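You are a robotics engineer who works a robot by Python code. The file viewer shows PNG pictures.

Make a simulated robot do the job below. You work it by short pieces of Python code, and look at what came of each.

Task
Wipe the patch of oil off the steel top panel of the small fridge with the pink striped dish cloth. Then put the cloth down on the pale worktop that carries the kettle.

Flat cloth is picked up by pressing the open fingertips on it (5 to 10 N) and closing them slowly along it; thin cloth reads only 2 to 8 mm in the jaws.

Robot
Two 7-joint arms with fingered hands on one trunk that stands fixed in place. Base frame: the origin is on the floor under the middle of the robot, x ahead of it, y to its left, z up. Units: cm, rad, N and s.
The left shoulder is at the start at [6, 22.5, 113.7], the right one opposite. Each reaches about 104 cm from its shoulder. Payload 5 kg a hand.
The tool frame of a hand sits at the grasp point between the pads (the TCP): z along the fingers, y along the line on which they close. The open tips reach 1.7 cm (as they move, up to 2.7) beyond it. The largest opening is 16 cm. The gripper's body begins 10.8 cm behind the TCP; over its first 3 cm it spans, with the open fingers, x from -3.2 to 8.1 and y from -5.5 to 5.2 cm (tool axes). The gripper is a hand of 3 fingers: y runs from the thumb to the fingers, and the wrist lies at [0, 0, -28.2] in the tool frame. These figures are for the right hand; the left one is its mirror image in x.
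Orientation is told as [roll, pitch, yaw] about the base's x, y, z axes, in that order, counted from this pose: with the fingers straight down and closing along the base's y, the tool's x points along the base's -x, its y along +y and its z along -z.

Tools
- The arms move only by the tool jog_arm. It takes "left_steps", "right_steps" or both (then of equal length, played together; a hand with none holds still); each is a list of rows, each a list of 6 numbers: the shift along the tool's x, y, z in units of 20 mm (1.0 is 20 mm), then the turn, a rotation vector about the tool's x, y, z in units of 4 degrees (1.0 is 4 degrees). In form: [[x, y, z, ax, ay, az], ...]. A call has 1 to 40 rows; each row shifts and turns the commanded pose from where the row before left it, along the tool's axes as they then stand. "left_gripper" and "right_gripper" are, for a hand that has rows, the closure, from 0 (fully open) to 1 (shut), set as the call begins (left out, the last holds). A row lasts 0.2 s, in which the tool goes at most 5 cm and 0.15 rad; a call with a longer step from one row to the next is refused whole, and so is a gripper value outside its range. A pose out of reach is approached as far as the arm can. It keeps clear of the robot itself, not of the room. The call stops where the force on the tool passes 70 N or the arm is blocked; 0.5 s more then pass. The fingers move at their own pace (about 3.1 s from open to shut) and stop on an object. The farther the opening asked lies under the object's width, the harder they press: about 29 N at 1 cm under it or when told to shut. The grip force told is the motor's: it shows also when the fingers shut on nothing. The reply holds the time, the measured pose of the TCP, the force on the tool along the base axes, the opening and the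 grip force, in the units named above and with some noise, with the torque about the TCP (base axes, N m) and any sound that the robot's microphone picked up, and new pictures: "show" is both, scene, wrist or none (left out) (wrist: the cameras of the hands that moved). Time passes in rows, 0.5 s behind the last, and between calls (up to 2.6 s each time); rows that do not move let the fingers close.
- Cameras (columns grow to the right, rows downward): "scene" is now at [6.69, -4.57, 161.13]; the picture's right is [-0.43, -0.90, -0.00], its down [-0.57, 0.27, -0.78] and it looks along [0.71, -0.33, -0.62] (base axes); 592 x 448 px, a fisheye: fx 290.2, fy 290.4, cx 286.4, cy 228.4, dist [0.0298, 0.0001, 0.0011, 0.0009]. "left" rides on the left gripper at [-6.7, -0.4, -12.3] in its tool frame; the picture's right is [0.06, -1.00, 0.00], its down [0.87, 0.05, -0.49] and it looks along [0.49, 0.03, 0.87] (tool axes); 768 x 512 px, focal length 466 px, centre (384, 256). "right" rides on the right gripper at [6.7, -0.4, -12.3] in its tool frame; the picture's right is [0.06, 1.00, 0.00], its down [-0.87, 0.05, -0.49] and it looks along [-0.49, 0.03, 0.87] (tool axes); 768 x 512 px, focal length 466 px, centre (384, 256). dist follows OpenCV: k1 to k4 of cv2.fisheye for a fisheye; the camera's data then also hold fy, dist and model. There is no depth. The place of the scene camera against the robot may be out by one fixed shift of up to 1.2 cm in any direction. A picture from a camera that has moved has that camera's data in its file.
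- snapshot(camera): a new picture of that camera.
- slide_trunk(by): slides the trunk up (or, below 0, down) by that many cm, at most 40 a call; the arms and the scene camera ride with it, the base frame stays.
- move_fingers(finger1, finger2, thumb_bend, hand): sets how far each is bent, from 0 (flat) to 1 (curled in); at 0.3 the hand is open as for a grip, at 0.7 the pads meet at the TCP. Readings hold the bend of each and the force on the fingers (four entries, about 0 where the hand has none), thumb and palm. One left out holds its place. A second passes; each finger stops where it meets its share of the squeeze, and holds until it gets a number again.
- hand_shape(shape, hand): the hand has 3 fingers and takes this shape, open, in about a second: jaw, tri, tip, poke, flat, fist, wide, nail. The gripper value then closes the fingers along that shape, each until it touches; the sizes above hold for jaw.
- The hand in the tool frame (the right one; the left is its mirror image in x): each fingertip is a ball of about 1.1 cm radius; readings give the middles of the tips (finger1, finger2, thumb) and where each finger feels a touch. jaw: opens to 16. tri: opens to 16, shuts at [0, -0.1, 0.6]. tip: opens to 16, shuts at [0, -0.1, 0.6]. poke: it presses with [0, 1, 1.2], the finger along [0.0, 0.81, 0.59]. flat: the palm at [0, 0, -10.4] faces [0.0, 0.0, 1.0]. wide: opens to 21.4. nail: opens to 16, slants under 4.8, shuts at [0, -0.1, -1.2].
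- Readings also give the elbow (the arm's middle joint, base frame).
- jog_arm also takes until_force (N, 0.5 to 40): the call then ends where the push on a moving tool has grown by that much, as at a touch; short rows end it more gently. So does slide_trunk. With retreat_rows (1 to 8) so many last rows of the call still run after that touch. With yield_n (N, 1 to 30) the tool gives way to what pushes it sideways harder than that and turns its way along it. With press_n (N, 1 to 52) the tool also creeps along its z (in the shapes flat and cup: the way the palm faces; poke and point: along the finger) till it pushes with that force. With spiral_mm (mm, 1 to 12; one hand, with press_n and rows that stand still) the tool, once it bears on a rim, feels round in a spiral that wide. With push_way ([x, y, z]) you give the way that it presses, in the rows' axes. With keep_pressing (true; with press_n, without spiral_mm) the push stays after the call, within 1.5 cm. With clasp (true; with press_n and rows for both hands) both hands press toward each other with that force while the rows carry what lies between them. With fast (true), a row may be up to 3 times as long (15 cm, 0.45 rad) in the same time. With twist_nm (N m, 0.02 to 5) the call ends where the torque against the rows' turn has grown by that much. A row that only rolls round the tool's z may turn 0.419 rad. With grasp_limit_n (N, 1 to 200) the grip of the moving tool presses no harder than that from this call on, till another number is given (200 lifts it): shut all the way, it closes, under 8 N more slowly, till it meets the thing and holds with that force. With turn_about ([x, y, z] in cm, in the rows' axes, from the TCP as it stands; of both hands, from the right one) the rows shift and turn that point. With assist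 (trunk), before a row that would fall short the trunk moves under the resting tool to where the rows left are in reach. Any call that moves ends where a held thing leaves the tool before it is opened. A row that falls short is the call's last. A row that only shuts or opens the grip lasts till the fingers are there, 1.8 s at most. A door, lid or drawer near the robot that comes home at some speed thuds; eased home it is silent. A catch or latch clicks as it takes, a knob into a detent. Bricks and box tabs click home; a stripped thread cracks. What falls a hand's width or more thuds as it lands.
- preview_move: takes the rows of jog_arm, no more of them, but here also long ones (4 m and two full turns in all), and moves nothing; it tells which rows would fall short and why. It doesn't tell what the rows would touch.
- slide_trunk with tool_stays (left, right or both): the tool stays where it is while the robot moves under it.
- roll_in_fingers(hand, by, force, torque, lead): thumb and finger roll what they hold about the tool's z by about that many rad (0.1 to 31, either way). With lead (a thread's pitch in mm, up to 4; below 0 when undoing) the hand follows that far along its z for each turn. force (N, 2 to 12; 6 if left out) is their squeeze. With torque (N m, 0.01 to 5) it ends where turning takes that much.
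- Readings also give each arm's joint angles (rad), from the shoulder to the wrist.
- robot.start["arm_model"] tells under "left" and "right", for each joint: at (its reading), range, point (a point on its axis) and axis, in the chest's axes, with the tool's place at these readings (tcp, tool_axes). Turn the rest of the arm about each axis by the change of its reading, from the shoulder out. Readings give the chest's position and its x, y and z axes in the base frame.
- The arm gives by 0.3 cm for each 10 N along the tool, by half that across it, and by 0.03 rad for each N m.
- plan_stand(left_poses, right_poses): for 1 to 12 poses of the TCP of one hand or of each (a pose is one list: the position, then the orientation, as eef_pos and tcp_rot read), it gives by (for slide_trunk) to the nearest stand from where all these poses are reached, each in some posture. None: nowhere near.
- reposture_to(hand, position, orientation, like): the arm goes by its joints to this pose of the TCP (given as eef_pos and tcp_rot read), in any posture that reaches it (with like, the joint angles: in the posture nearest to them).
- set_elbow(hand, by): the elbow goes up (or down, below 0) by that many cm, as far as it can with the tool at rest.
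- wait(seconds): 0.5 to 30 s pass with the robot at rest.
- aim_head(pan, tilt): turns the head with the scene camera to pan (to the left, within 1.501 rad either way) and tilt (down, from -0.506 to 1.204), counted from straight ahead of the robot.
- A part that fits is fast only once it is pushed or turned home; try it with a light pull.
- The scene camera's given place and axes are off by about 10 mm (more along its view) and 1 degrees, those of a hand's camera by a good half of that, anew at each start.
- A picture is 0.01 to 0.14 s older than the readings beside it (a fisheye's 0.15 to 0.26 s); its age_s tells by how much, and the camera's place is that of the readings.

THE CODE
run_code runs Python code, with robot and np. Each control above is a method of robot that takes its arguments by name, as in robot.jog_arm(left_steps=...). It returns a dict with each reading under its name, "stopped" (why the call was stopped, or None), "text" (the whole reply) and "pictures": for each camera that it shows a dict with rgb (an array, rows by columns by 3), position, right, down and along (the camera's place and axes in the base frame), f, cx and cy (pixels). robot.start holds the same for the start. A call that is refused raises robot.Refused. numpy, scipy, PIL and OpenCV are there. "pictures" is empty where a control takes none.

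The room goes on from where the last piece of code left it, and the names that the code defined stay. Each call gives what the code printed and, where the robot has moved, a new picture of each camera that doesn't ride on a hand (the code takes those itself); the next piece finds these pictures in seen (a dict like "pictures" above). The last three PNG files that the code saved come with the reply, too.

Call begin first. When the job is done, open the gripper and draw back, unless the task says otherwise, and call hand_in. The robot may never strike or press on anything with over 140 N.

Request:
begin()

```text
The code runs in /workdir/runs/start0.
clock: 0.0
left_eef_pos: [56.8, -7.47, 108.4]
left_tcp_rot: [0.0, 0.0, -0.001]
left_force: [-0.3, 0.4, -0.1]
left_ft_torque: [0.01, -0.04, -0.04]
left_opening: 16.0
left_finger_force: 0.0
left_shape: jaw
left_bend: [0.3, 0.3, 0.3]
left_finger forces: [0.0, 0.0, 0.0, 0.0, 0.0, 0.0]
left_fingertips: [[-1.51, 9.09, 0.59], [1.51, 9.07, 0.59], [0.05, -9.18, 0.58]]
left_joint angles: [-0.723, 0.759, -0.175, 1.377, -0.595, 1.44, 1.82]
left_elbow: [29.34, 12.89, 145.38]
right_eef_pos: [20.14, -30.82, 118.16]
right_tcp_rot: [0.002, 0.0, -0.001]
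right_force: [0.0, 0.3, -0.4]
right_ft_torque: [-0.01, -0.02, 0.0]
right_opening: 15.98
right_finger_force: 0.0
right_shape: jaw
right_bend: [0.3, 0.3, 0.3]
right_finger forces: [0.0, 0.1, 0.0, 0.0, 0.0, 0.1]
right_fingertips: [[1.58, 8.96, 0.66], [-1.48, 8.9, 0.7], [-0.03, -9.18, 0.49]]
right_joint angles: [0.133, -0.663, 0.164, 2.353, -0.785, 1.74, -2.077]
right_elbow: [-15.37, -30.89, 146.73]
trunk travel left (down, up): [-52.5, 6.5]
chest position: [0.04, 0.14, 113.7]
chest axes: [[1.0, -0.0002, 0.0], [0.0002, 1.0, 0.0001], [0.0, -0.0001, 1.0]]
head pan, tilt: [-0.44, 0.675]
at 0 s; pictures: scene
```

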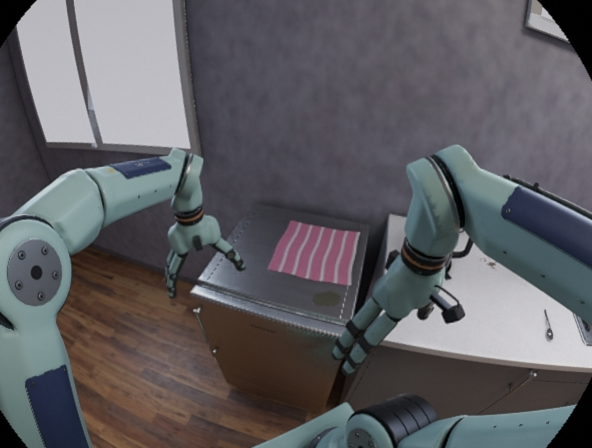

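```python
from PIL import Image
import cv2
print(robot.start.keys())
p=robot.start['pictures']['scene']
print({k:v for k,v in p.items() if k!='rgb'})
print(robot.start['arm_model'])
im=Image.fromarray(p['rgb'])
im.crop((160,150,460,400)).resize((1200,1000),Image.LANCZOS).save('a.png')
r=robot.snapshot(camera='left'); pl=r['pictures']['left']; Image.fromarray(pl['rgb']).save('l.png')
r=robot.snapshot(camera='right'); pr=r['pictures']['right']; Image.fromarray(pr['rgb']).save('r.png')
print({k:v for k,v in pl.items() if k!='rgb'})
print({k:v for k,v in pr.items() if k!='rgb'})
print(r['text'])
```

```text
dict_keys(['stopped', 'text', 'clock', 'left_eef_pos', 'left_tcp_rot', 'left_force', 'left_ft_torque', 'left_opening', 'left_finger_force', 'left_shape', 'left_bend', 'left_finger forces', 'left_fingertips', 'left_joint angles', 'left_elbow', 'right_eef_pos', 'right_tcp_rot', 'right_force', 'right_ft_torque', 'right_opening', 'right_finger_force', 'right_shape', 'right_bend', 'right_finger forces', 'right_fingertips', 'right_joint angles', 'right_elbow', 'trunk travel left (down, up)', 'chest position', 'chest axes', 'head pan, tilt', 'pictures', 'arm_model'])
{'position': array([  6.69,  -4.57, 161.13]), 'right': array([-4.257e-01, -9.049e-01, -1.000e-04]), 'down': array([-0.5652,  0.266 , -0.7809]), 'along': array([ 0.7066, -0.3324, -0.6246]), 'f': 290.2, 'cx': 286.4, 'cy': 228.4, 'fy': 290.4, 'dist': array([0.0298, 0.0001, 0.0011, 0.0009]), 'model': 'fisheye', 'age_s': 0.207}
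{'left': {'at': [-0.72257, 0.75852, -0.17471, 1.37637, -0.59568, 1.44059, 1.8209], 'range': [[-2.25147, 2.25147], [-1.46608, 2.05949], [-2.56563, 2.56563], [0.03491, 2.56563], [-2.86234, 2.86234], [-2.86234, 2.86234], [-3.00197, 3.00197]], 'point': [[6.0, 16.63, -16.04], [6.0, 22.49, 0.01], [12.21, 20.34, 10.1], [29.26, 13.17, 31.64], [39.09, 6.37, 31.3], [56.83, -7.51, 22.95], [56.83, -7.51, 15.95]], 'axis': [[0.0, 0.343, 0.9394], [0.6613, 0.7047, -0.2573], [-0.516, 0.1784, -0.8378], [0.5566, 0.8133, -0.1697], [-0.7385, 0.5779, 0.3474], [0.2145, 0.839, 0.5002], [-0.0001, 0.0, 1.0]], 'slides': [False, False, False, False, False, False, False], 'tcp': [56.83, -7.51, -5.22], 'tool_axes': [[-1.0, 0.0002, -0.0001], [0.0002, 1.0, 0.0], [0.0001, 0.0, -1.0]]}, 'right': {'at': [0.13299, -0.66288, 0.16424, 2.35305, -0.7854, 1.74062, -2.07677], 'range': [[-2.25147, 2.25147], [-1.46608, 2.05949], [-2.56563, 2.56563], [0.03491, 2.56563], [-2.86234, 2.86234], [-2.86234, 2.86234], [-3.00197, 3.00197]], 'point': [[6.0, -16.62, -16.03], [6.0, -22.47, 0.01], [-1.35, -24.8, 9.27], [-15.42, -30.84, 33.17], [-3.71, -31.48, 35.53], [20.12, -30.8, 32.58], [20.13, -30.79, 25.58]], 'axis': [[0.0, 0.3428, -0.9394], [0.1326, 0.9311, 0.3398], [-0.6099, -0.1936, 0.7685], [0.0031, 0.9691, 0.2465], [0.9921, 0.0281, -0.1227], [0.421, 0.7574, -0.4991], [0.0007, 0.001, -1.0]], 'slides': [False, False, False, False, False, False, False], 'tcp': [20.14, -30.77, 4.41], 'tool_axes': [[-1.0, 0.0012, -0.0007], [0.0012, 1.0, 0.001], [0.0007, 0.001, -1.0]]}}
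{'position': array([ 63.55,  -7.95, 120.69]), 'right': array([-0.062, -0.998, -0.001]), 'down': array([-0.8692,  0.0536,  0.4916]), 'along': array([-0.4906,  0.0315, -0.8708]), 'f': 466.5, 'cx': 384.0, 'cy': 256.0, 'age_s': 0.034}
{'position': array([ 13.48, -31.35, 130.46]), 'right': array([-6.130e-02,  9.981e-01,  7.000e-04]), 'down': array([0.8686, 0.0531, 0.4926]), 'along': array([ 0.4917,  0.0308, -0.8703]), 'f': 466.5, 'cx': 384.0, 'cy': 256.0, 'age_s': 0.041}
taken
at 0 s; pictures: a.png, l.png, r.png
```

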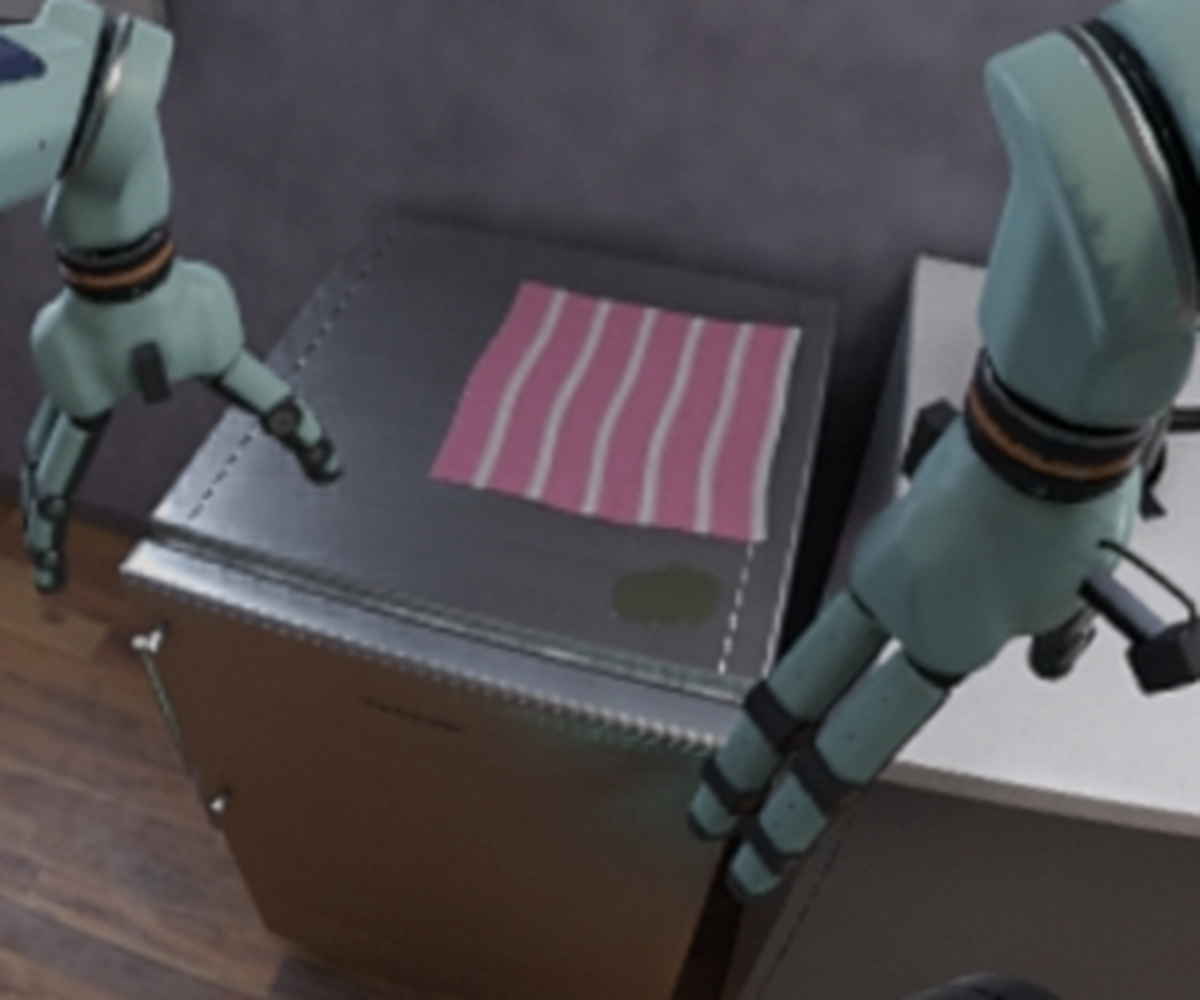

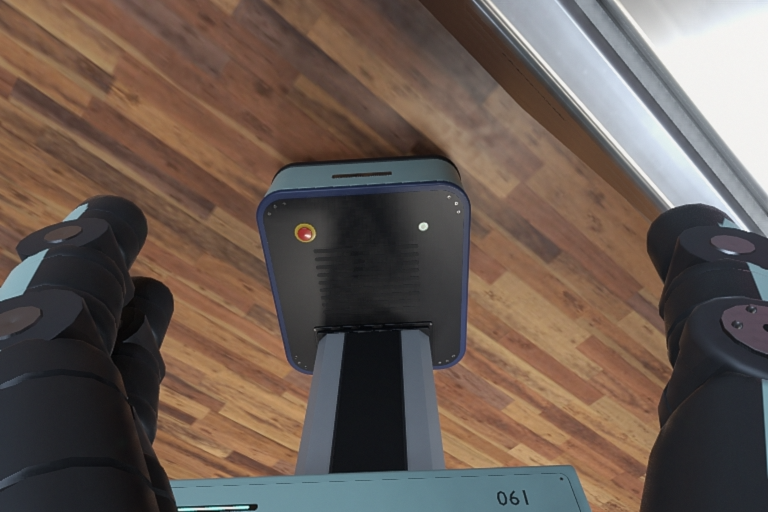

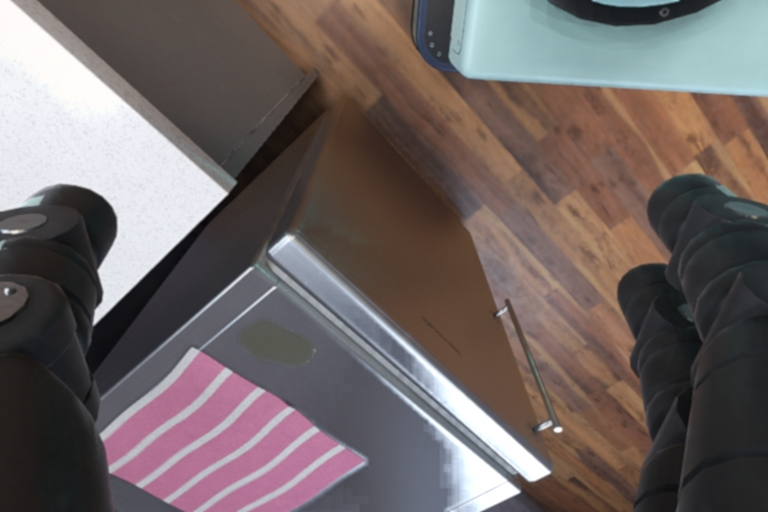

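```python
from scipy.spatial.transform import Rotation as Rot
np.set_printoptions(precision=2,suppress=True)
def ray(p,u,v):
    if p.get('model')=='fisheye':
        K=np.array([[p['f'],0,p['cx']],[0,p['fy'],p['cy']],[0,0,1]])
        xy=cv2.fisheye.undistortPoints(np.array([[[u,v]]],float),K,np.array(p['dist']))[0,0]
    else:
        xy=[(u-p['cx'])/p['f'],(v-p['cy'])/p['f']]
    d=xy[0]*np.array(p['right'])+xy[1]*np.array(p['down'])+np.array(p['along'])
    return np.array(p['position']),d/np.linalg.norm(d)
def onz(p,u,v,z):
    o,d=ray(p,u,v); return o+d*(z-o[2])/d[2]
def tri(*obs):
    A=np.zeros((3,3));b=np.zeros(3);rs=[ray(*o) for o in obs]
    for o,d in rs:
        M=np.eye(3)-np.outer(d,d);A+=M;b+=M@o
    x=np.linalg.solve(A,b)
    return x,[round(float(np.linalg.norm(np.cross(x-o,d))),2) for o,d in rs]
def proj(p,X):
    X=np.atleast_2d(X)-np.array(p['position'])
    c=np.stack([X@p['right'],X@p['down'],X@p['along']],1)
    if p.get('model')=='fisheye':
        r=np.hypot(c[:,0],c[:,1]);th=np.arctan2(r,c[:,2]);k=p['dist']
        td=th*(1+k[0]*th**2+k[1]*th**4+k[2]*th**6+k[3]*th**8)
        return np.stack([p['cx']+p['f']*td*c[:,0]/r,p['cy']+p['fy']*td*c[:,1]/r],1)
    return np.stack([p['cx']+p['f']*c[:,0]/c[:,2],p['cy']+p['f']*c[:,1]/c[:,2]],1)
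s0=p; r0=pr
S=lambda x,y:(160+x/4-0.5,150+y/4-0.5)
print('cloth FR',tri((s0,*S(765,540)),(r0,192,348)))
print('cloth FL',tri((s0,*S(431,476)),(r0,367,462)))
print('oil',tri((s0,*S(667,595)),(r0,277,343)))
print('fridge FL',tri((s0,*S(153,516)),(r0,520,491)))
print('door FL',tri((s0,*S(122,570)),(r0,551,473)))
r=robot.aim_head(pan=-1.1,tilt=0.7)
s1=r['pictures']['scene']
Image.fromarray(s1['rgb']).resize((1184,896),Image.LANCZOS).save('a.png')
```

```text
cloth FR (array([ 59.18, -55.85,  79.  ]), [0.1, 0.1])
cloth FL (array([ 76.94, -29.88,  82.97]), [0.28, 0.28])
oil (array([ 57.1 , -43.7 ,  79.77]), [0.14, 0.14])
fridge FL (array([83.07, -4.49, 82.65]), [0.32, 0.32])
door FL (array([78.07, -0.44, 82.58]), [0.49, 0.49])
at 1 s; pictures: scene, a.png
```

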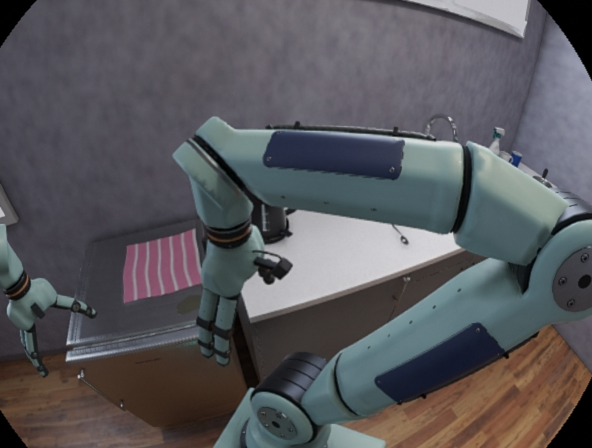

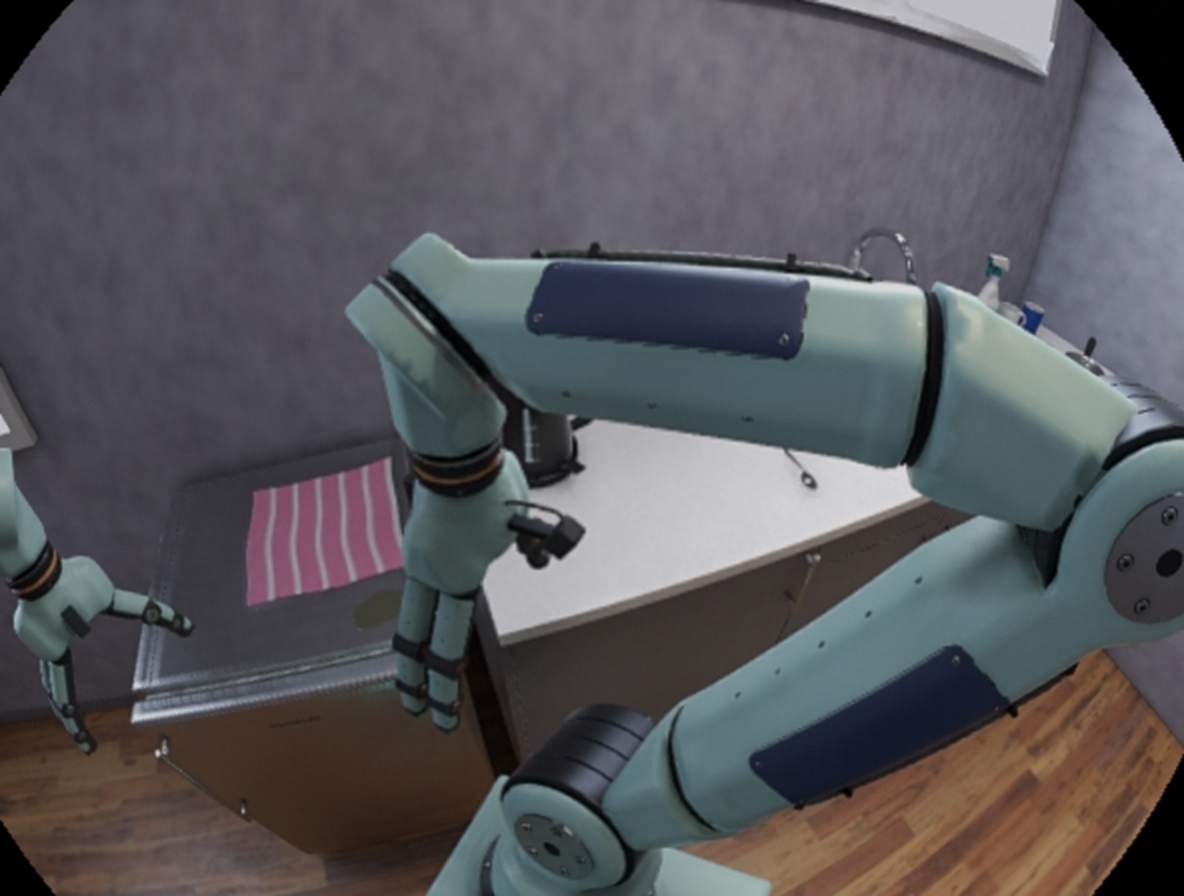

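```python
R0=np.diag([-1.,1,-1])
def RM(rpy): return Rot.from_euler('xyz',rpy).as_matrix()@R0
last=robot.wait(seconds=0.5)
def pose(h,r=None):
    r=r or last
    return np.array(r[h+'_eef_pos'],float),RM(r[h+'_tcp_rot'])
def rows_to(p0,Ra,p1,Rb,step=2.5,astep=0.1,n=None):
    rv=Rot.from_matrix(Ra.T@Rb).as_rotvec()
    if n is None: n=int(max(1,np.ceil(np.linalg.norm(p1-p0)/step),np.ceil(np.linalg.norm(rv)/astep)))
    rows=[];R=Ra.copy();dR=Rot.from_rotvec(rv/n).as_matrix()
    for i in range(n):
        rows.append(list(R.T@(p1-p0)/n/2)+list(np.degrees(rv/n)/4)); R=R@dR
    return [[float(x) for x in r] for r in rows]
def brief(r,h='right'):
    print('t',r['clock'],'stop',r['stopped'],h,r[h+'_eef_pos'],r[h+'_tcp_rot'],'F',r[h+'_force'],'open',r[h+'_opening'],'grip',r[h+'_finger_force'],'elbow',r[h+'_elbow'])
def go(h,p1,rpy=None,step=2.5,astep=0.1,**kw):
    global last
    p0,Ra=pose(h); Rb=Ra if rpy is None else RM(rpy)
    rows=rows_to(p0,Ra,np.array(p1,float),Rb,step,astep)
    last=robot.jog_arm(**{h+'_steps':rows},**kw); brief(last,h); return last
def prev(h,p1,rpy=None,step=2.5,astep=0.1):
    p0,Ra=pose(h); Rb=Ra if rpy is None else RM(rpy)
    rows=rows_to(p0,Ra,np.array(p1,float),Rb,step,astep)
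    print(robot.preview_move(**{h+'_steps':rows})['text'])
def snap(c,fn=None):
    p=robot.snapshot(camera=c)['pictures'][c]
    if fn: Image.fromarray(p['rgb']).save(fn)
    return p
prev('right',[46,-38,116],[0,0,-0.72])
prev('left',[50,15,112],[0,0,0])
```

```text
every row is in reach
right fingertips at the last pose, as now bent (base frame): [[50.8, -30.2, 115.2], [53.1, -32.2, 115.2], [39.9, -44.9, 115.4]]
every row is in reach
left fingertips at the last pose, as now bent (base frame): [[51.5, 24.1, 111.5], [48.5, 24.1, 111.5], [50.0, 5.8, 111.6]]
at 2 s; pictures: scene
```

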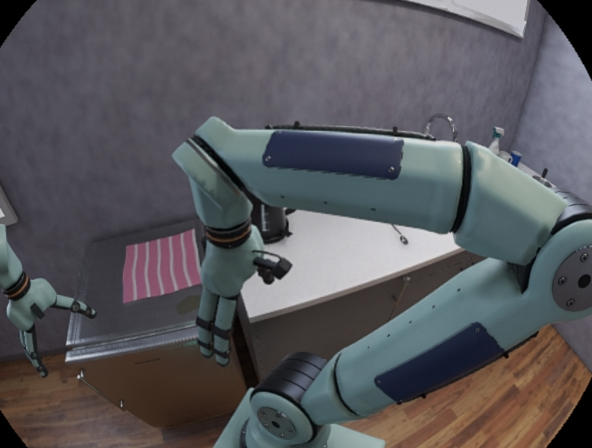

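```python
go('left',[48,18,112],[0,0,0])
go('right',[46,-38,116],[0,0,-0.72])
r1=snap('right','r.png')
r=robot.aim_head(pan=-0.75,tilt=0.7); s2=r['pictures']['scene']
Image.fromarray(s2['rgb']).resize((1184,896),Image.LANCZOS).save('a.png')
```

```text
t 4.6 stop None left [47.93, 17.66, 112.03] [-0.001, 0.0, -0.001] F [-0.4, 0.6, 0.0] open 16.0 grip 0.0 elbow [16.91, 30.48, 152.06]
t 7.4 stop None right [46.05, -37.87, 115.95] [-0.003, 0.006, -0.727] F [-0.1, 0.8, 0.3] open 15.99 grip 0.0 elbow [11.38, -37.25, 151.11]
at 9 s; pictures: scene, r.png, a.png
```

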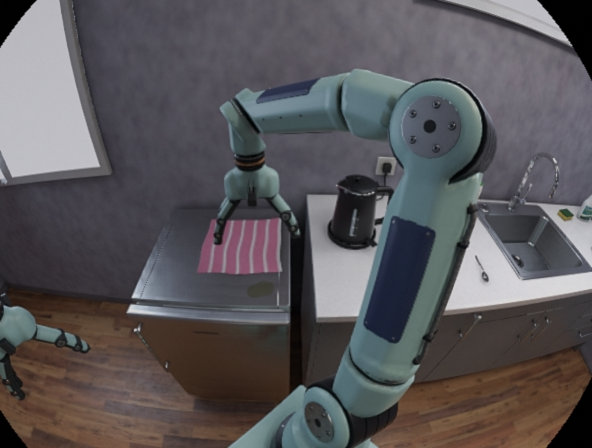

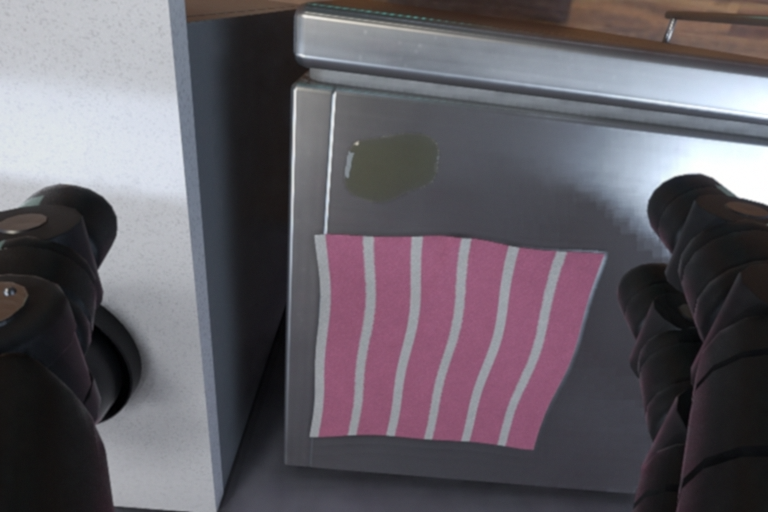

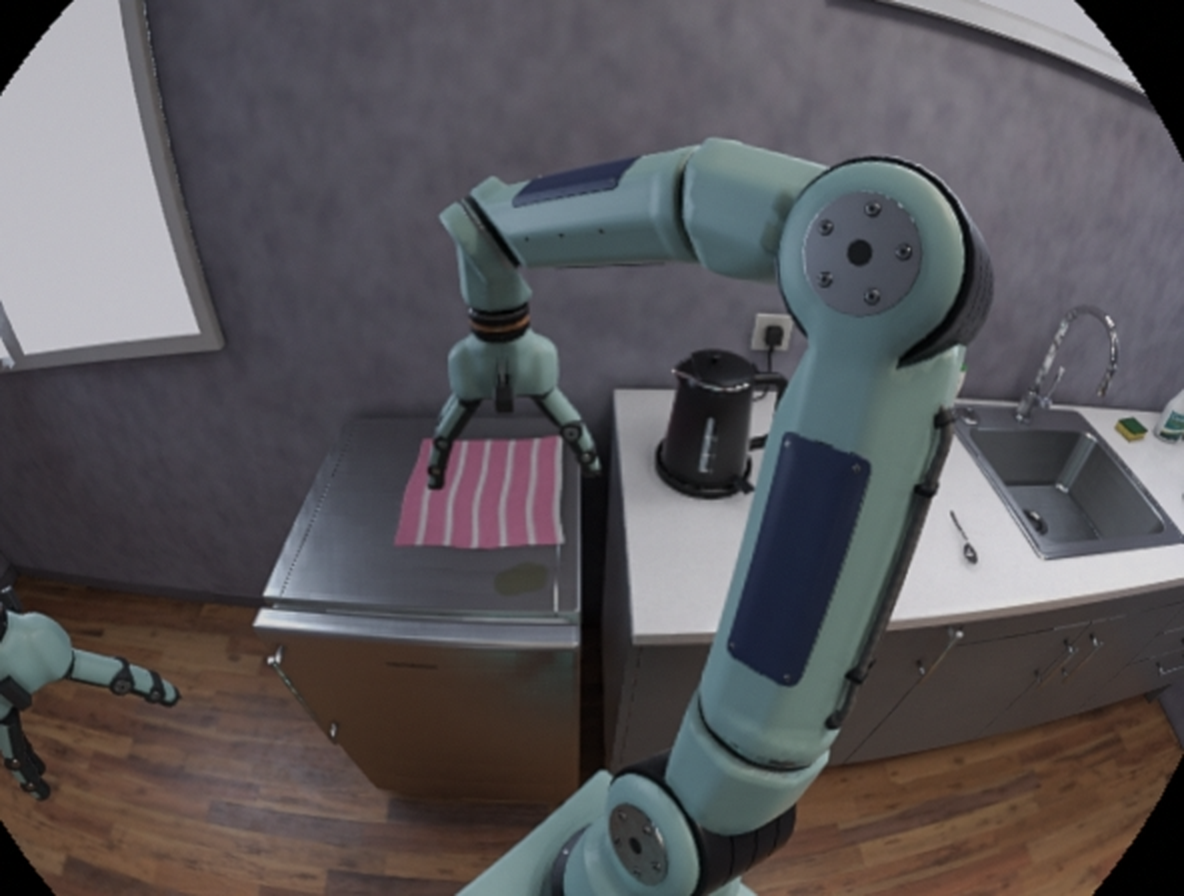

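```python
H=lambda x,y:(x/2-0.25,y/2-0.25)
print('cloth FR',tri((r1,314,235),(r0,192,348)),tri((r1,314,235),(s2,*H(563,544))))
print('cloth FL',tri((r1,606,253),(r0,367,462)),tri((r1,606,253),(s2,*H(395,544))))
print('cloth BR',tri((r1,310,437),(s2,*H(561,436))))
print('cloth BL',tri((r1,534,450),(s2,*H(423,439))))
print('oil',tri((r1,391,166),(r0,277,343)),tri((r1,391,166),(s2,*H(521,579))))
print('line front',tri((r1,334,92),(r0,276,286)))
print('worktop FL',tri((r0,237,182),(s2,*H(633,637))),tri((r0,237,182),(s1,*H(500,637))))
for z in (82,83,84,85):
  print(z,[onz(r1,*q,z)[:2] for q in [(314,235),(606,253),(310,437),(534,450),(391,166),(293,85),(285,464)]])
Image.fromarray(r1['rgb']).crop((270,60,520,260)).resize((1000,800),Image.LANCZOS).save('a.png')
```

```text
cloth FR (array([ 53.11, -52.65,  85.93]), [0.02, 0.02]) (array([ 52.78, -50.8 ,  87.91]), [0.97, 0.97])
cloth FL (array([ 73.12, -30.18,  86.08]), [0.04, 0.04]) (array([ 75.93, -29.79,  83.13]), [0.47, 0.47])
cloth BR (array([ 61.15, -57.16, 102.63]), [0.46, 0.46])
cloth BL (array([114.37, -56.91,  71.15]), [0.14, 0.14])
oil (array([ 52.4 , -42.29,  85.08]), [0.03, 0.03]) (array([ 52.56, -41.33,  86.24]), [0.84, 0.84])
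line front (array([ 43.92, -42.07,  85.02]), [0.05, 0.05])
worktop FL (array([ 31.3 , -44.63,  87.94]), [1.01, 1.01]) (array([ 29.15, -42.87,  93.  ]), [0.87, 0.87])
82 [array([ 54.25, -54.41]), array([ 76.23, -29.86]), array([ 78.23, -76.9 ]), array([100.6 , -52.61]), array([ 53.22, -42.85]), array([ 41.27, -45.33]), array([ 80.33, -83.93])]
83 [array([ 53.96, -53.97]), array([ 75.46, -29.95]), array([ 77.42, -75.97]), array([ 99.31, -52.21]), array([ 52.96, -42.65]), array([ 41.26, -45.08]), array([ 79.48, -82.85])]
84 [array([ 53.67, -53.52]), array([ 74.7 , -30.04]), array([ 76.61, -75.04]), array([ 98.02, -51.81]), array([ 52.69, -42.46]), array([ 41.25, -44.84]), array([ 78.63, -81.77])]
85 [array([ 53.38, -53.08]), array([ 73.94, -30.12]), array([ 75.81, -74.11]), array([ 96.73, -51.4 ]), array([ 52.42, -42.27]), array([ 41.24, -44.59]), array([ 77.77, -80.69])]
at 9 s; pictures: a.png
```

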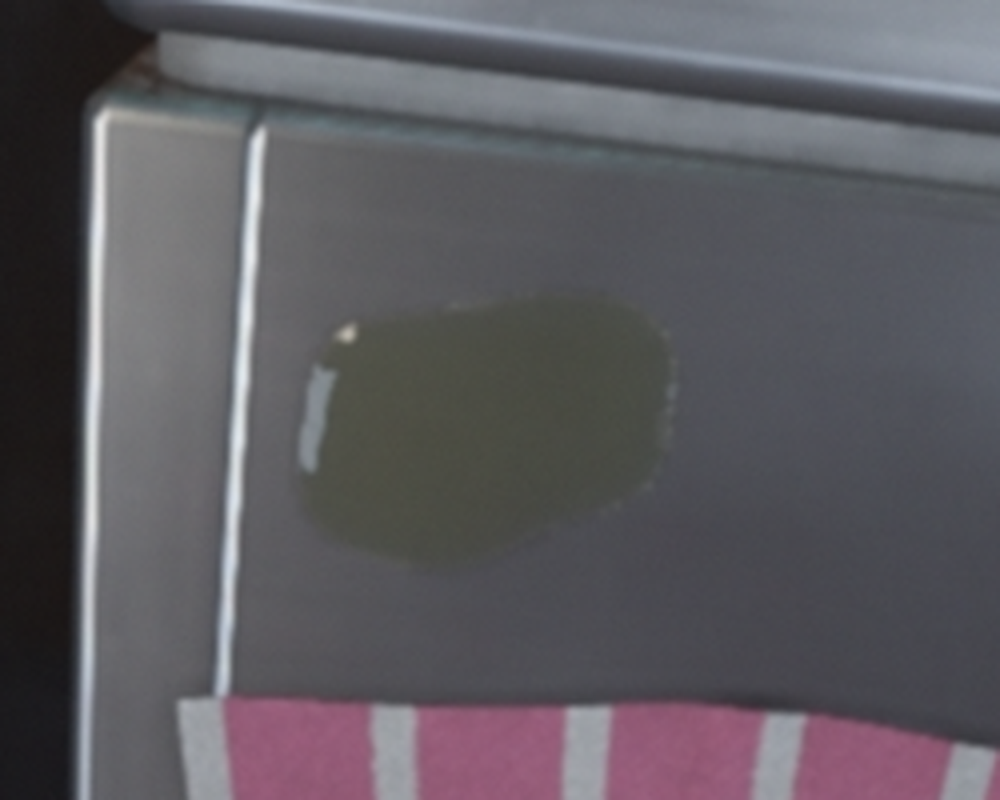

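```python
O=np.array([41.24,-44.59,0]);U=np.array([0.711,-0.703,0]);V=np.array([0.703,0.711,0]);YAW=-0.78
def W(u,v,z): return O+u*U+v*V+np.array([0,0,z])
def F(X): X=np.array(X)-O; return np.array([X@U,X@V,X[2]])
for q in [(346,170),(360,141),(410,133),(438,155),(432,182),(378,201),(350,190)]: print(F(onz(r1,*q,85)))
prev('right',W(26,18,96),[0,0,YAW])
print(robot.plan_stand(right_poses=[list(W(26,18,85))+[0,0,YAW],list(W(3,6,85))+[0,0,YAW],list(W(26,18,115))+[0,0,YAW],list(W(10,-35,115))+[0,0,YAW]])['text'])
```

```text
[ 7.22  5.25 85.  ]
[ 4.26  6.33 85.  ]
[ 2.97 10.87 85.  ]
[ 4.72 13.8  85.  ]
[ 7.45 13.69 85.  ]
[10.05  8.67 85.  ]
[ 9.22  5.8  85.  ]
every row is in reach
right fingertips at the last pose, as now bent (base frame): [[77.7, -42.6, 95.7], [79.9, -44.7, 95.7], [66.1, -56.6, 95.7]]
by: None
at 9 s; pictures: scene
```

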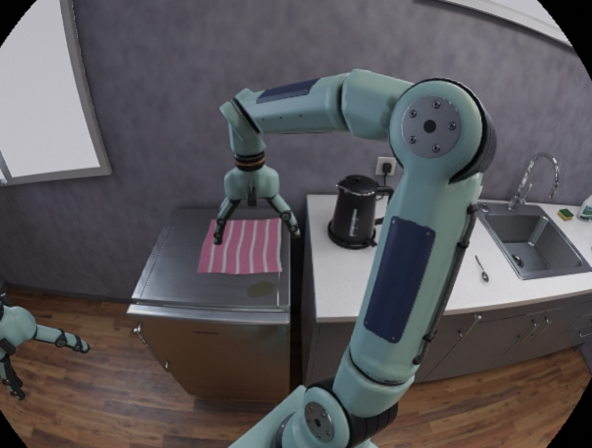

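```python
go('right',W(25,18,96),[0,0,YAW],step=2)
r2=snap('right','r.png')
prev('right',W(25,18,84),[0,0,YAW])
print(last['text'])
```

```text
t 12.7 stop None right [71.72, -49.18, 96.33] [0.004, -0.006, -0.774] F [-0.5, -0.3, -0.4] open 15.99 grip 0.1 elbow [37.79, -41.08, 130.79]
every row is in reach
right fingertips at the last pose, as now bent (base frame): [[77.0, -42.1, 83.3], [79.1, -44.2, 83.3], [65.2, -56.1, 83.4]]
clock: 12.7
left_eef_pos: [47.91, 17.65, 112.06]
left_tcp_rot: [0.0, 0.0, -0.001]
left_force: [0.7, -0.1, 0.6]
left_ft_torque: [0.02, 0.02, 0.03]
left_opening: 16.0
left_finger_force: 0.1
left_shape: jaw
left_bend: [0.3, 0.3, 0.3]
left_finger forces: [0.0, 0.0, 0.1, 0.0, 0.1, 0.0]
left_fingertips: [[-1.51, 9.09, 0.59], [1.51, 9.07, 0.59], [0.05, -9.18, 0.58]]
left_joint angles: [-0.576, 0.213, -0.302, 1.922, -0.679, 1.337, 1.616]
left_elbow: [16.91, 30.48, 152.06]
right_eef_pos: [71.72, -49.18, 96.33]
right_tcp_rot: [0.004, -0.006, -0.774]
right_force: [-0.5, -0.3, -0.4]
right_ft_torque: [0.04, 0.0, -0.01]
right_opening: 15.99
right_finger_force: 0.1
right_shape: jaw
right_bend: [0.3, 0.3, 0.3]
right_finger forces: [0.0, 0.1, 0.0, 0.0, 0.0, 0.0]
right_fingertips: [[1.43, 8.94, 0.6], [-1.51, 9.02, 0.57], [-0.03, -9.18, 0.49]]
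right_joint angles: [0.367, 0.885, 0.117, 0.89, -0.89, 1.525, -1.433]
right_elbow: [37.79, -41.08, 130.79]
right joints allow a turn about the tool's z of: [5.585, -1.571]
trunk travel left (down, up): [-52.5, 6.5]
chest position: [0.03, 0.15, 113.68]
chest axes: [[1.0, 0.0, 0.0001], [0.0, 1.0, 0.0], [-0.0001, 0.0, 1.0]]
head pan, tilt: [-0.75, 0.7]
at 13 s; pictures: scene, r.png
```

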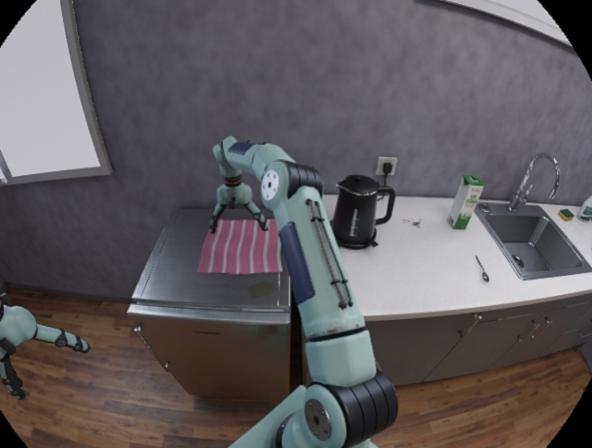

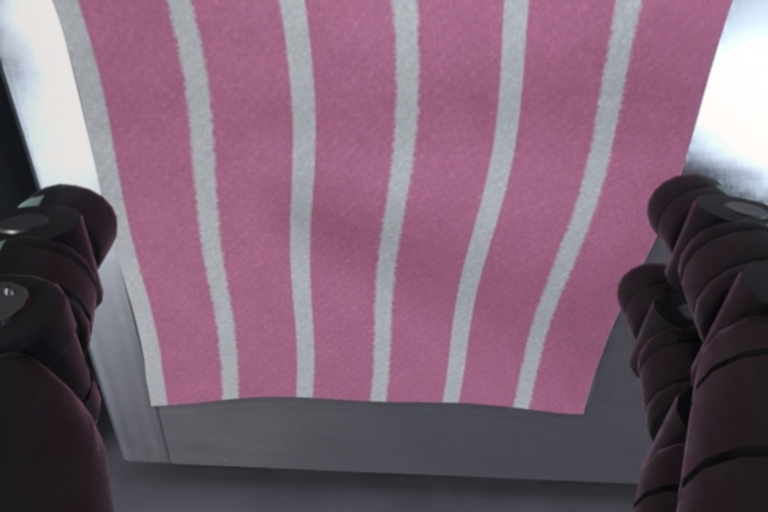

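```python
print(tri((r1,310,437),(r2,151,406)),tri((r1,534,450),(r2,584,414)))
go('right',W(25,18,90),[0,0,YAW],step=1.5)
go('right',W(25,18,84.5),[0,0,YAW],step=0.3,until_force=4)
print(last['right_finger forces'],last['right_fingertips'])
r3=snap('right','r.png')
```

```text
(array([ 74.83, -72.99,  86.25]), [0.03, 0.03]) (array([ 98.73, -52.07,  83.28]), [0.13, 0.13])
t 14.2 stop None right [71.62, -49.42, 89.98] [0.004, -0.004, -0.782] F [0.0, -0.1, -0.9] open 15.99 grip 0.0 elbow [38.41, -41.75, 128.44]
t 17.4 stop stopped in row 13 (right hand): the force on the tool changed by as much as was asked; the commanded pose now lies on the row's line, as far along as the tool got right [71.9, -49.75, 86.84] [-0.001, -0.001, -0.783] F [0.0, -0.5, 1.9] open 15.98 grip 0.0 elbow [38.91, -42.29, 126.54]
[0.0, 0.0, 0.1, 0.0, 0.0, 0.0] [[1.48, 9.09, 0.7], [-1.51, 9.02, 0.57], [-0.03, -9.18, 0.49]]
at 17 s; pictures: scene, r.png
```

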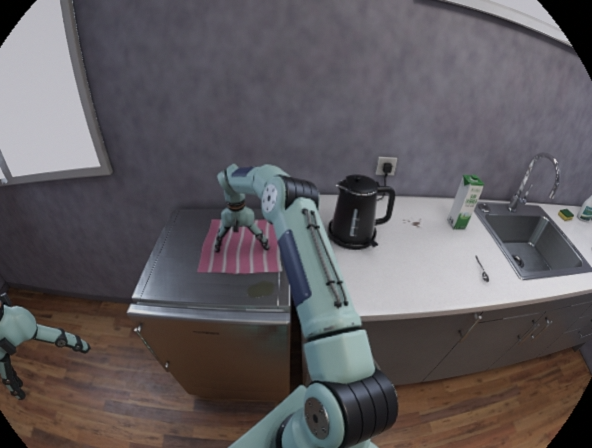

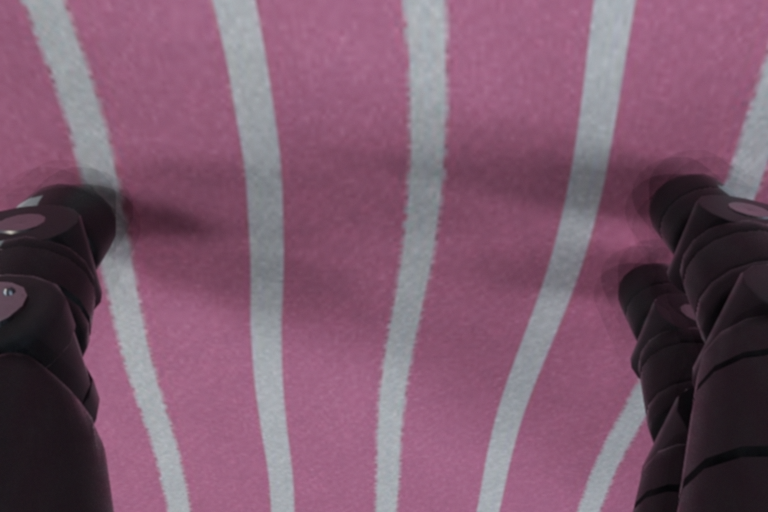

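```python
Z=[[0,0,0,0,0,0]]
last=robot.jog_arm(right_steps=Z*6,press_n=7); brief(last)
for g in (0.1,0.2,0.3,0.4,0.5):
    last=robot.jog_arm(right_steps=Z*5,right_gripper=g,press_n=7); brief(last); print('  ',last['right_fingertips'],last['right_finger forces'])
r4=snap('right','r.png')
```

```text
t 18.9 stop None right [71.69, -49.73, 86.75] [0.004, -0.003, -0.784] F [0.6, -0.7, 6.6] open 15.98 grip 0.1 elbow [39.05, -41.97, 126.5]
t 20.4 stop None right [71.9, -49.62, 86.83] [0.004, -0.003, -0.784] F [0.3, -1.0, 6.7] open 12.69 grip 2.7 elbow [39.05, -41.97, 126.5]
   [[1.53, 7.28, 0.75], [-1.48, 7.31, 0.66], [-0.06, -7.19, 0.6]] [0.0, 0.1, 0.0, 0.0, 0.1, 0.0]
t 21.7 stop None right [71.94, -49.56, 86.78] [0.008, -0.005, -0.784] F [-1.5, 0.3, 7.2] open 12.72 grip 0.0 elbow [38.98, -42.0, 126.44]
   [[1.54, 7.5, 0.56], [-1.48, 7.49, 0.6], [-0.01, -7.61, 0.51]] [0.0, 0.0, 0.0, 0.0, 0.0, 0.0]
t 23.3 stop None right [71.95, -49.61, 86.95] [0.0, -0.006, -0.781] F [0.8, 0.4, 10.3] open 9.03 grip 4.8 elbow [39.14, -42.15, 126.32]
   [[1.49, 5.16, 0.67], [-1.51, 5.28, 0.71], [-0.05, -5.47, 0.56]] [0.0, 0.0, 0.0, 0.1, 0.0, 0.0]
t 25.5 stop None right [71.97, -49.6, 86.91] [0.005, -0.003, -0.782] F [0.0, -0.1, 7.1] open 7.15 grip 2.0 elbow [38.96, -41.69, 126.36]
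   [[1.45, 4.89, 0.6], [-1.49, 4.73, 0.66], [0.01, -4.63, 0.44]] [0.1, 0.0, 0.0, 0.0, 0.0, 0.1]
t 27.7 stop None right [71.91, -49.64, 86.91] [0.009, -0.004, -0.785] F [0.1, -1.1, 5.3] open 8.1 grip 0.1 elbow [38.69, -41.95, 126.52]
   [[1.51, 5.14, 0.61], [-1.5, 5.08, 0.54], [0.05, -5.16, 0.48]] [0.0, 0.0, 0.0, 0.0, 0.0, 0.1]
at 28 s; pictures: scene, r.png
```

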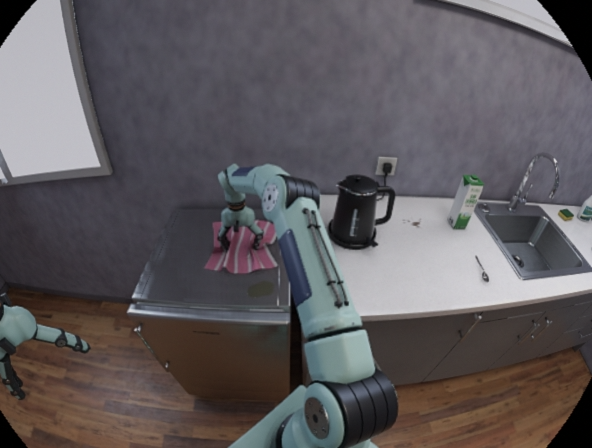

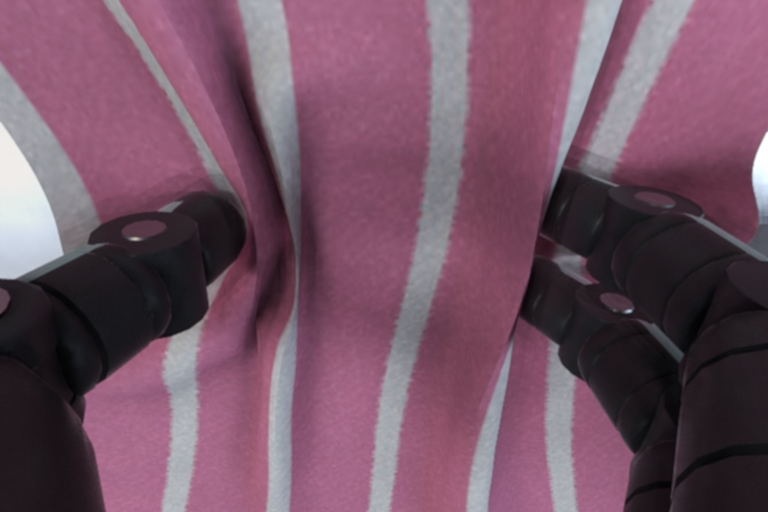

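```python
last=robot.jog_arm(right_steps=Z*14,right_gripper=1.0,press_n=7); brief(last); print('  ',last['right_fingertips'],last['right_finger forces'])
r4=snap('right','r.png')
s=snap('scene'); Image.fromarray(s['rgb']).crop((150,170,330,330)).resize((1080,960),Image.LANCZOS).save('a.png')
```

```text
t 31.0 stop None right [71.79, -49.66, 87.04] [-0.003, -0.002, -0.784] F [-0.3, -0.2, 6.1] open 0.67 grip 0.1 elbow [39.15, -41.84, 126.36]
   [[1.51, 1.74, 0.61], [-1.5, 1.55, 0.56], [0.03, -1.24, 0.31]] [0.0, 0.1, 0.0, 0.0, 0.0, 0.0]
at 32 s; pictures: scene, r.png, a.png
```

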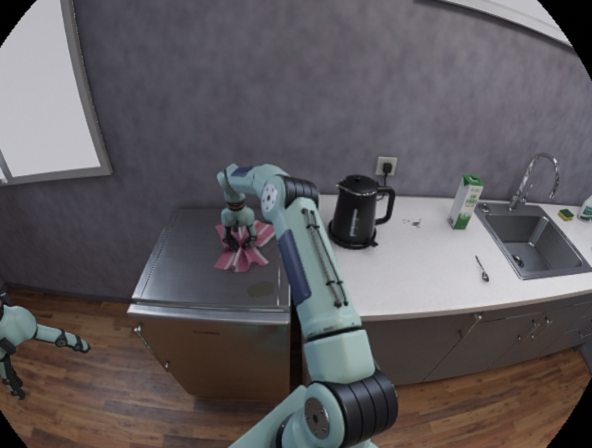

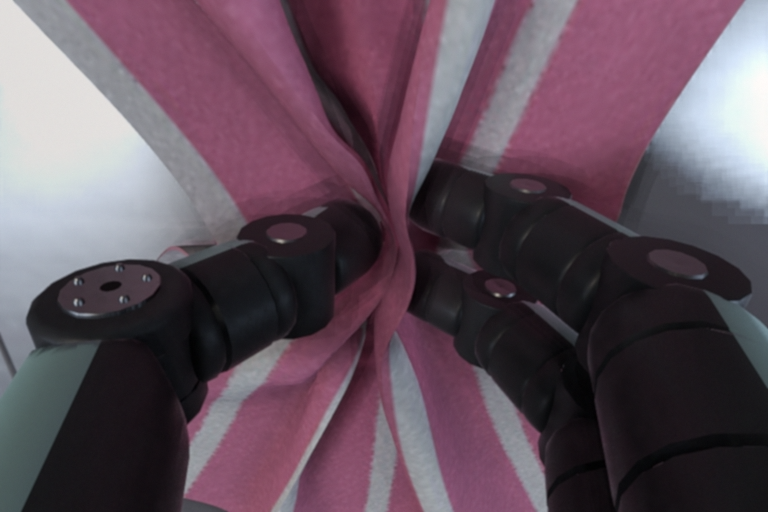

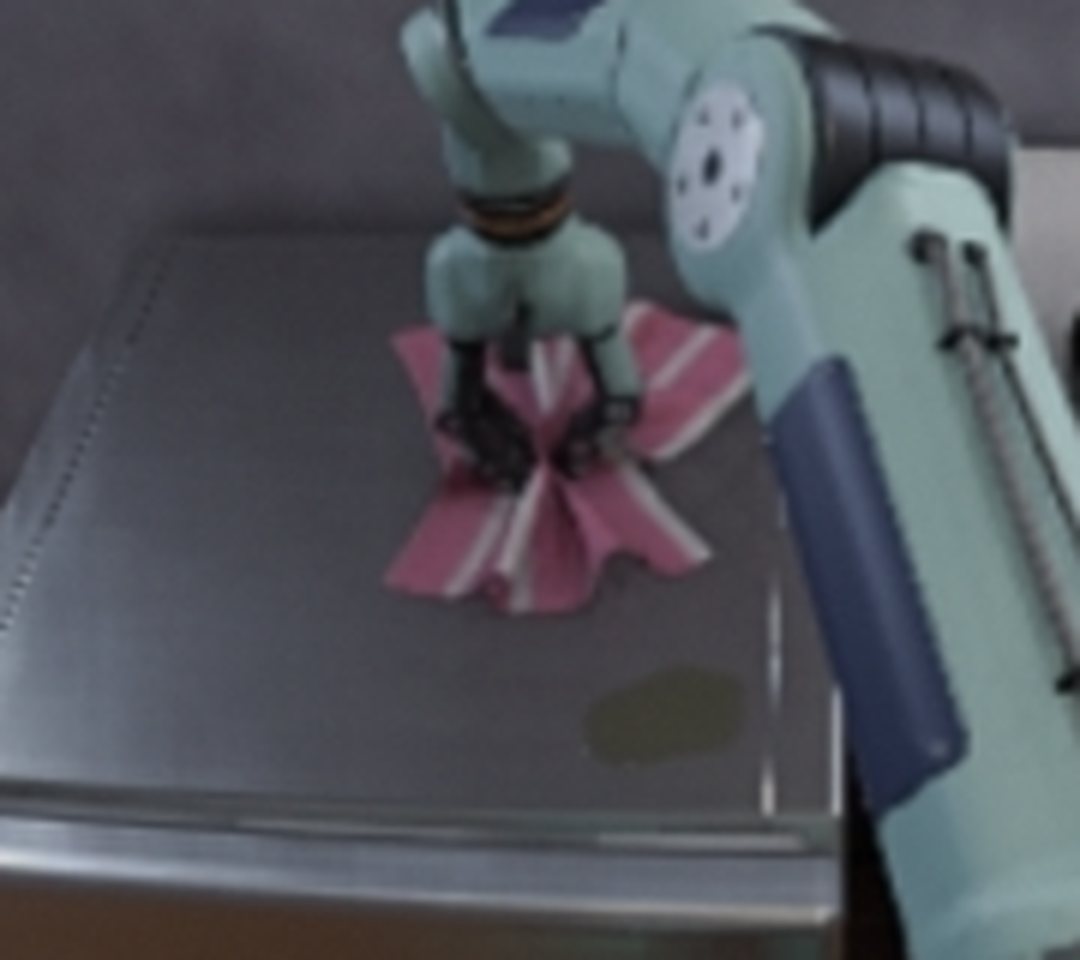

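```python
last=robot.jog_arm(right_steps=Z*6,right_gripper=1.0,press_n=6); brief(last); print('  ',last['right_fingertips'],last['right_finger forces'])
print(last['text'])
r4=snap('right','r.png')
```

```text
t 32.9 stop None right [71.84, -49.62, 87.06] [-0.003, 0.0, -0.784] F [-1.0, -0.5, 5.8] open 0.0 grip 28.6 elbow [39.07, -41.96, 126.45]
   [[1.54, 0.78, 0.56], [-1.59, 0.88, 0.6], [0.02, -1.17, 0.48]] [0.0, 0.0, 0.0, 0.0, 0.0, 0.0]
clock: 32.9
left_eef_pos: [47.9, 17.66, 112.07]
left_tcp_rot: [0.0, 0.0, -0.001]
left_force: [0.0, 0.1, 0.5]
left_mean force: [-0.07, -0.03, -0.1]
left_ft_torque: [-0.02, 0.0, -0.04]
left_opening: 16.0
left_finger_force: 0.0
left_shape: jaw
left_bend: [0.3, 0.3, 0.3]
left_finger forces: [0.0, 0.0, 0.1, 0.1, 0.0, 0.0]
left_fingertips: [[-1.51, 9.09, 0.59], [1.51, 9.07, 0.59], [0.05, -9.18, 0.58]]
left_joint angles: [-0.576, 0.213, -0.302, 1.922, -0.679, 1.337, 1.616]
left_elbow: [16.92, 30.66, 151.66]
right_eef_pos: [71.84, -49.62, 87.06]
right_tcp_rot: [-0.003, 0.0, -0.784]
right_force: [-1.0, -0.5, 5.8]
right_mean force: [0.27, 0.62, 5.97]
right_ft_torque: [-0.02, 0.04, -0.04]
right_opening: 0.0
right_finger_force: 28.6
right_shape: jaw
right_bend: [0.71, 0.71, 0.7]
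right_finger forces: [0.0, 0.0, 0.0, 0.0, 0.0, 0.0]
right_fingertips: [[1.54, 0.78, 0.56], [-1.59, 0.88, 0.6], [0.02, -1.17, 0.48]]
right_joint angles: [0.408, 0.997, 0.112, 0.915, -0.85, 1.356, -1.347]
right_elbow: [39.07, -41.96, 126.45]
right joints allow a turn about the tool's z of: [5.236, -1.745]
trunk travel left (down, up): [-52.5, 6.5]
chest position: [0.01, 0.17, 113.68]
chest axes: [[1.0, -0.0002, 0.0003], [0.0002, 1.0, -0.0002], [-0.0003, 0.0002, 1.0]]
head pan, tilt: [-0.75, 0.7]
at 33 s; pictures: scene, r.png
```

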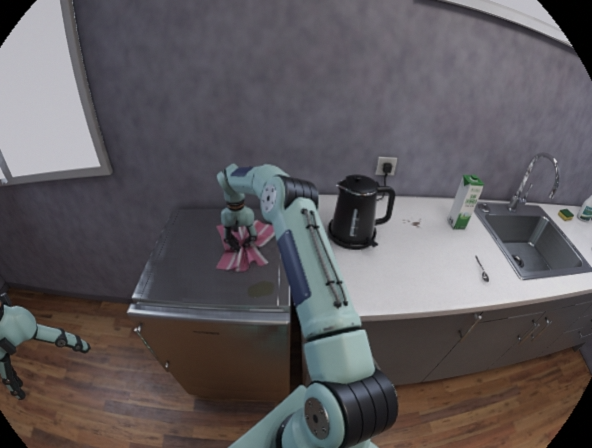

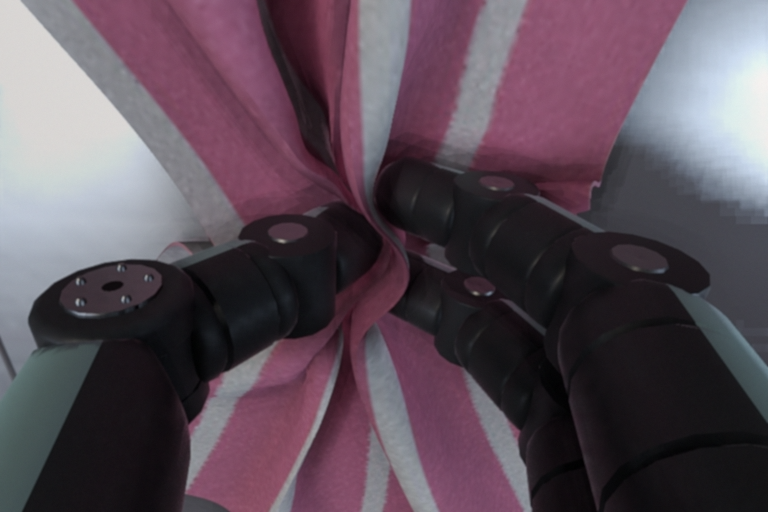

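```python
def wipe(pts,step=1.2,press=7,h='right'):
    global last
    p0,Ra=pose(h); cur=p0.copy(); rows=[]
    for u,v in pts:
        p1=W(u,v,cur[2]); rows+=rows_to(cur,Ra,p1,Ra,step); cur=p1
    for i in range(0,len(rows),40):
        last=robot.jog_arm(**{h+'_steps':rows[i:i+40]},press_n=press); brief(last,h); print('   uv',F(last[h+'_eef_pos']))
        if last['stopped']: break
def sc(fn='a.png',box=(190,200,330,330),k=7):
    s=snap('scene'); Image.fromarray(s['rgb']).crop(box).resize(((box[2]-box[0])*k,(box[3]-box[1])*k),Image.LANCZOS).save(fn); return s
wipe([(7,18),(7,5)])
sc('b.png')
wipe([(7,18),(22,24)])
sc(); snap('right','r.png');
```

```text
t 38.8 stop None right [49.83, -45.85, 86.93] [0.001, -0.002, -0.781] F [2.0, 2.3, 7.6] open 0.0 grip 28.5 elbow [25.84, -44.07, 141.71]
   uv [ 6.99  5.14 86.93]
t 44.3 stop None right [73.62, -43.07, 86.81] [-0.002, 0.002, -0.785] F [-1.7, 1.0, 8.3] open 0.0 grip 29.1 elbow [40.59, -38.44, 126.99]
   uv [21.95 23.84 86.81]
at 44 s; pictures: scene, b.png, a.png, r.png
```

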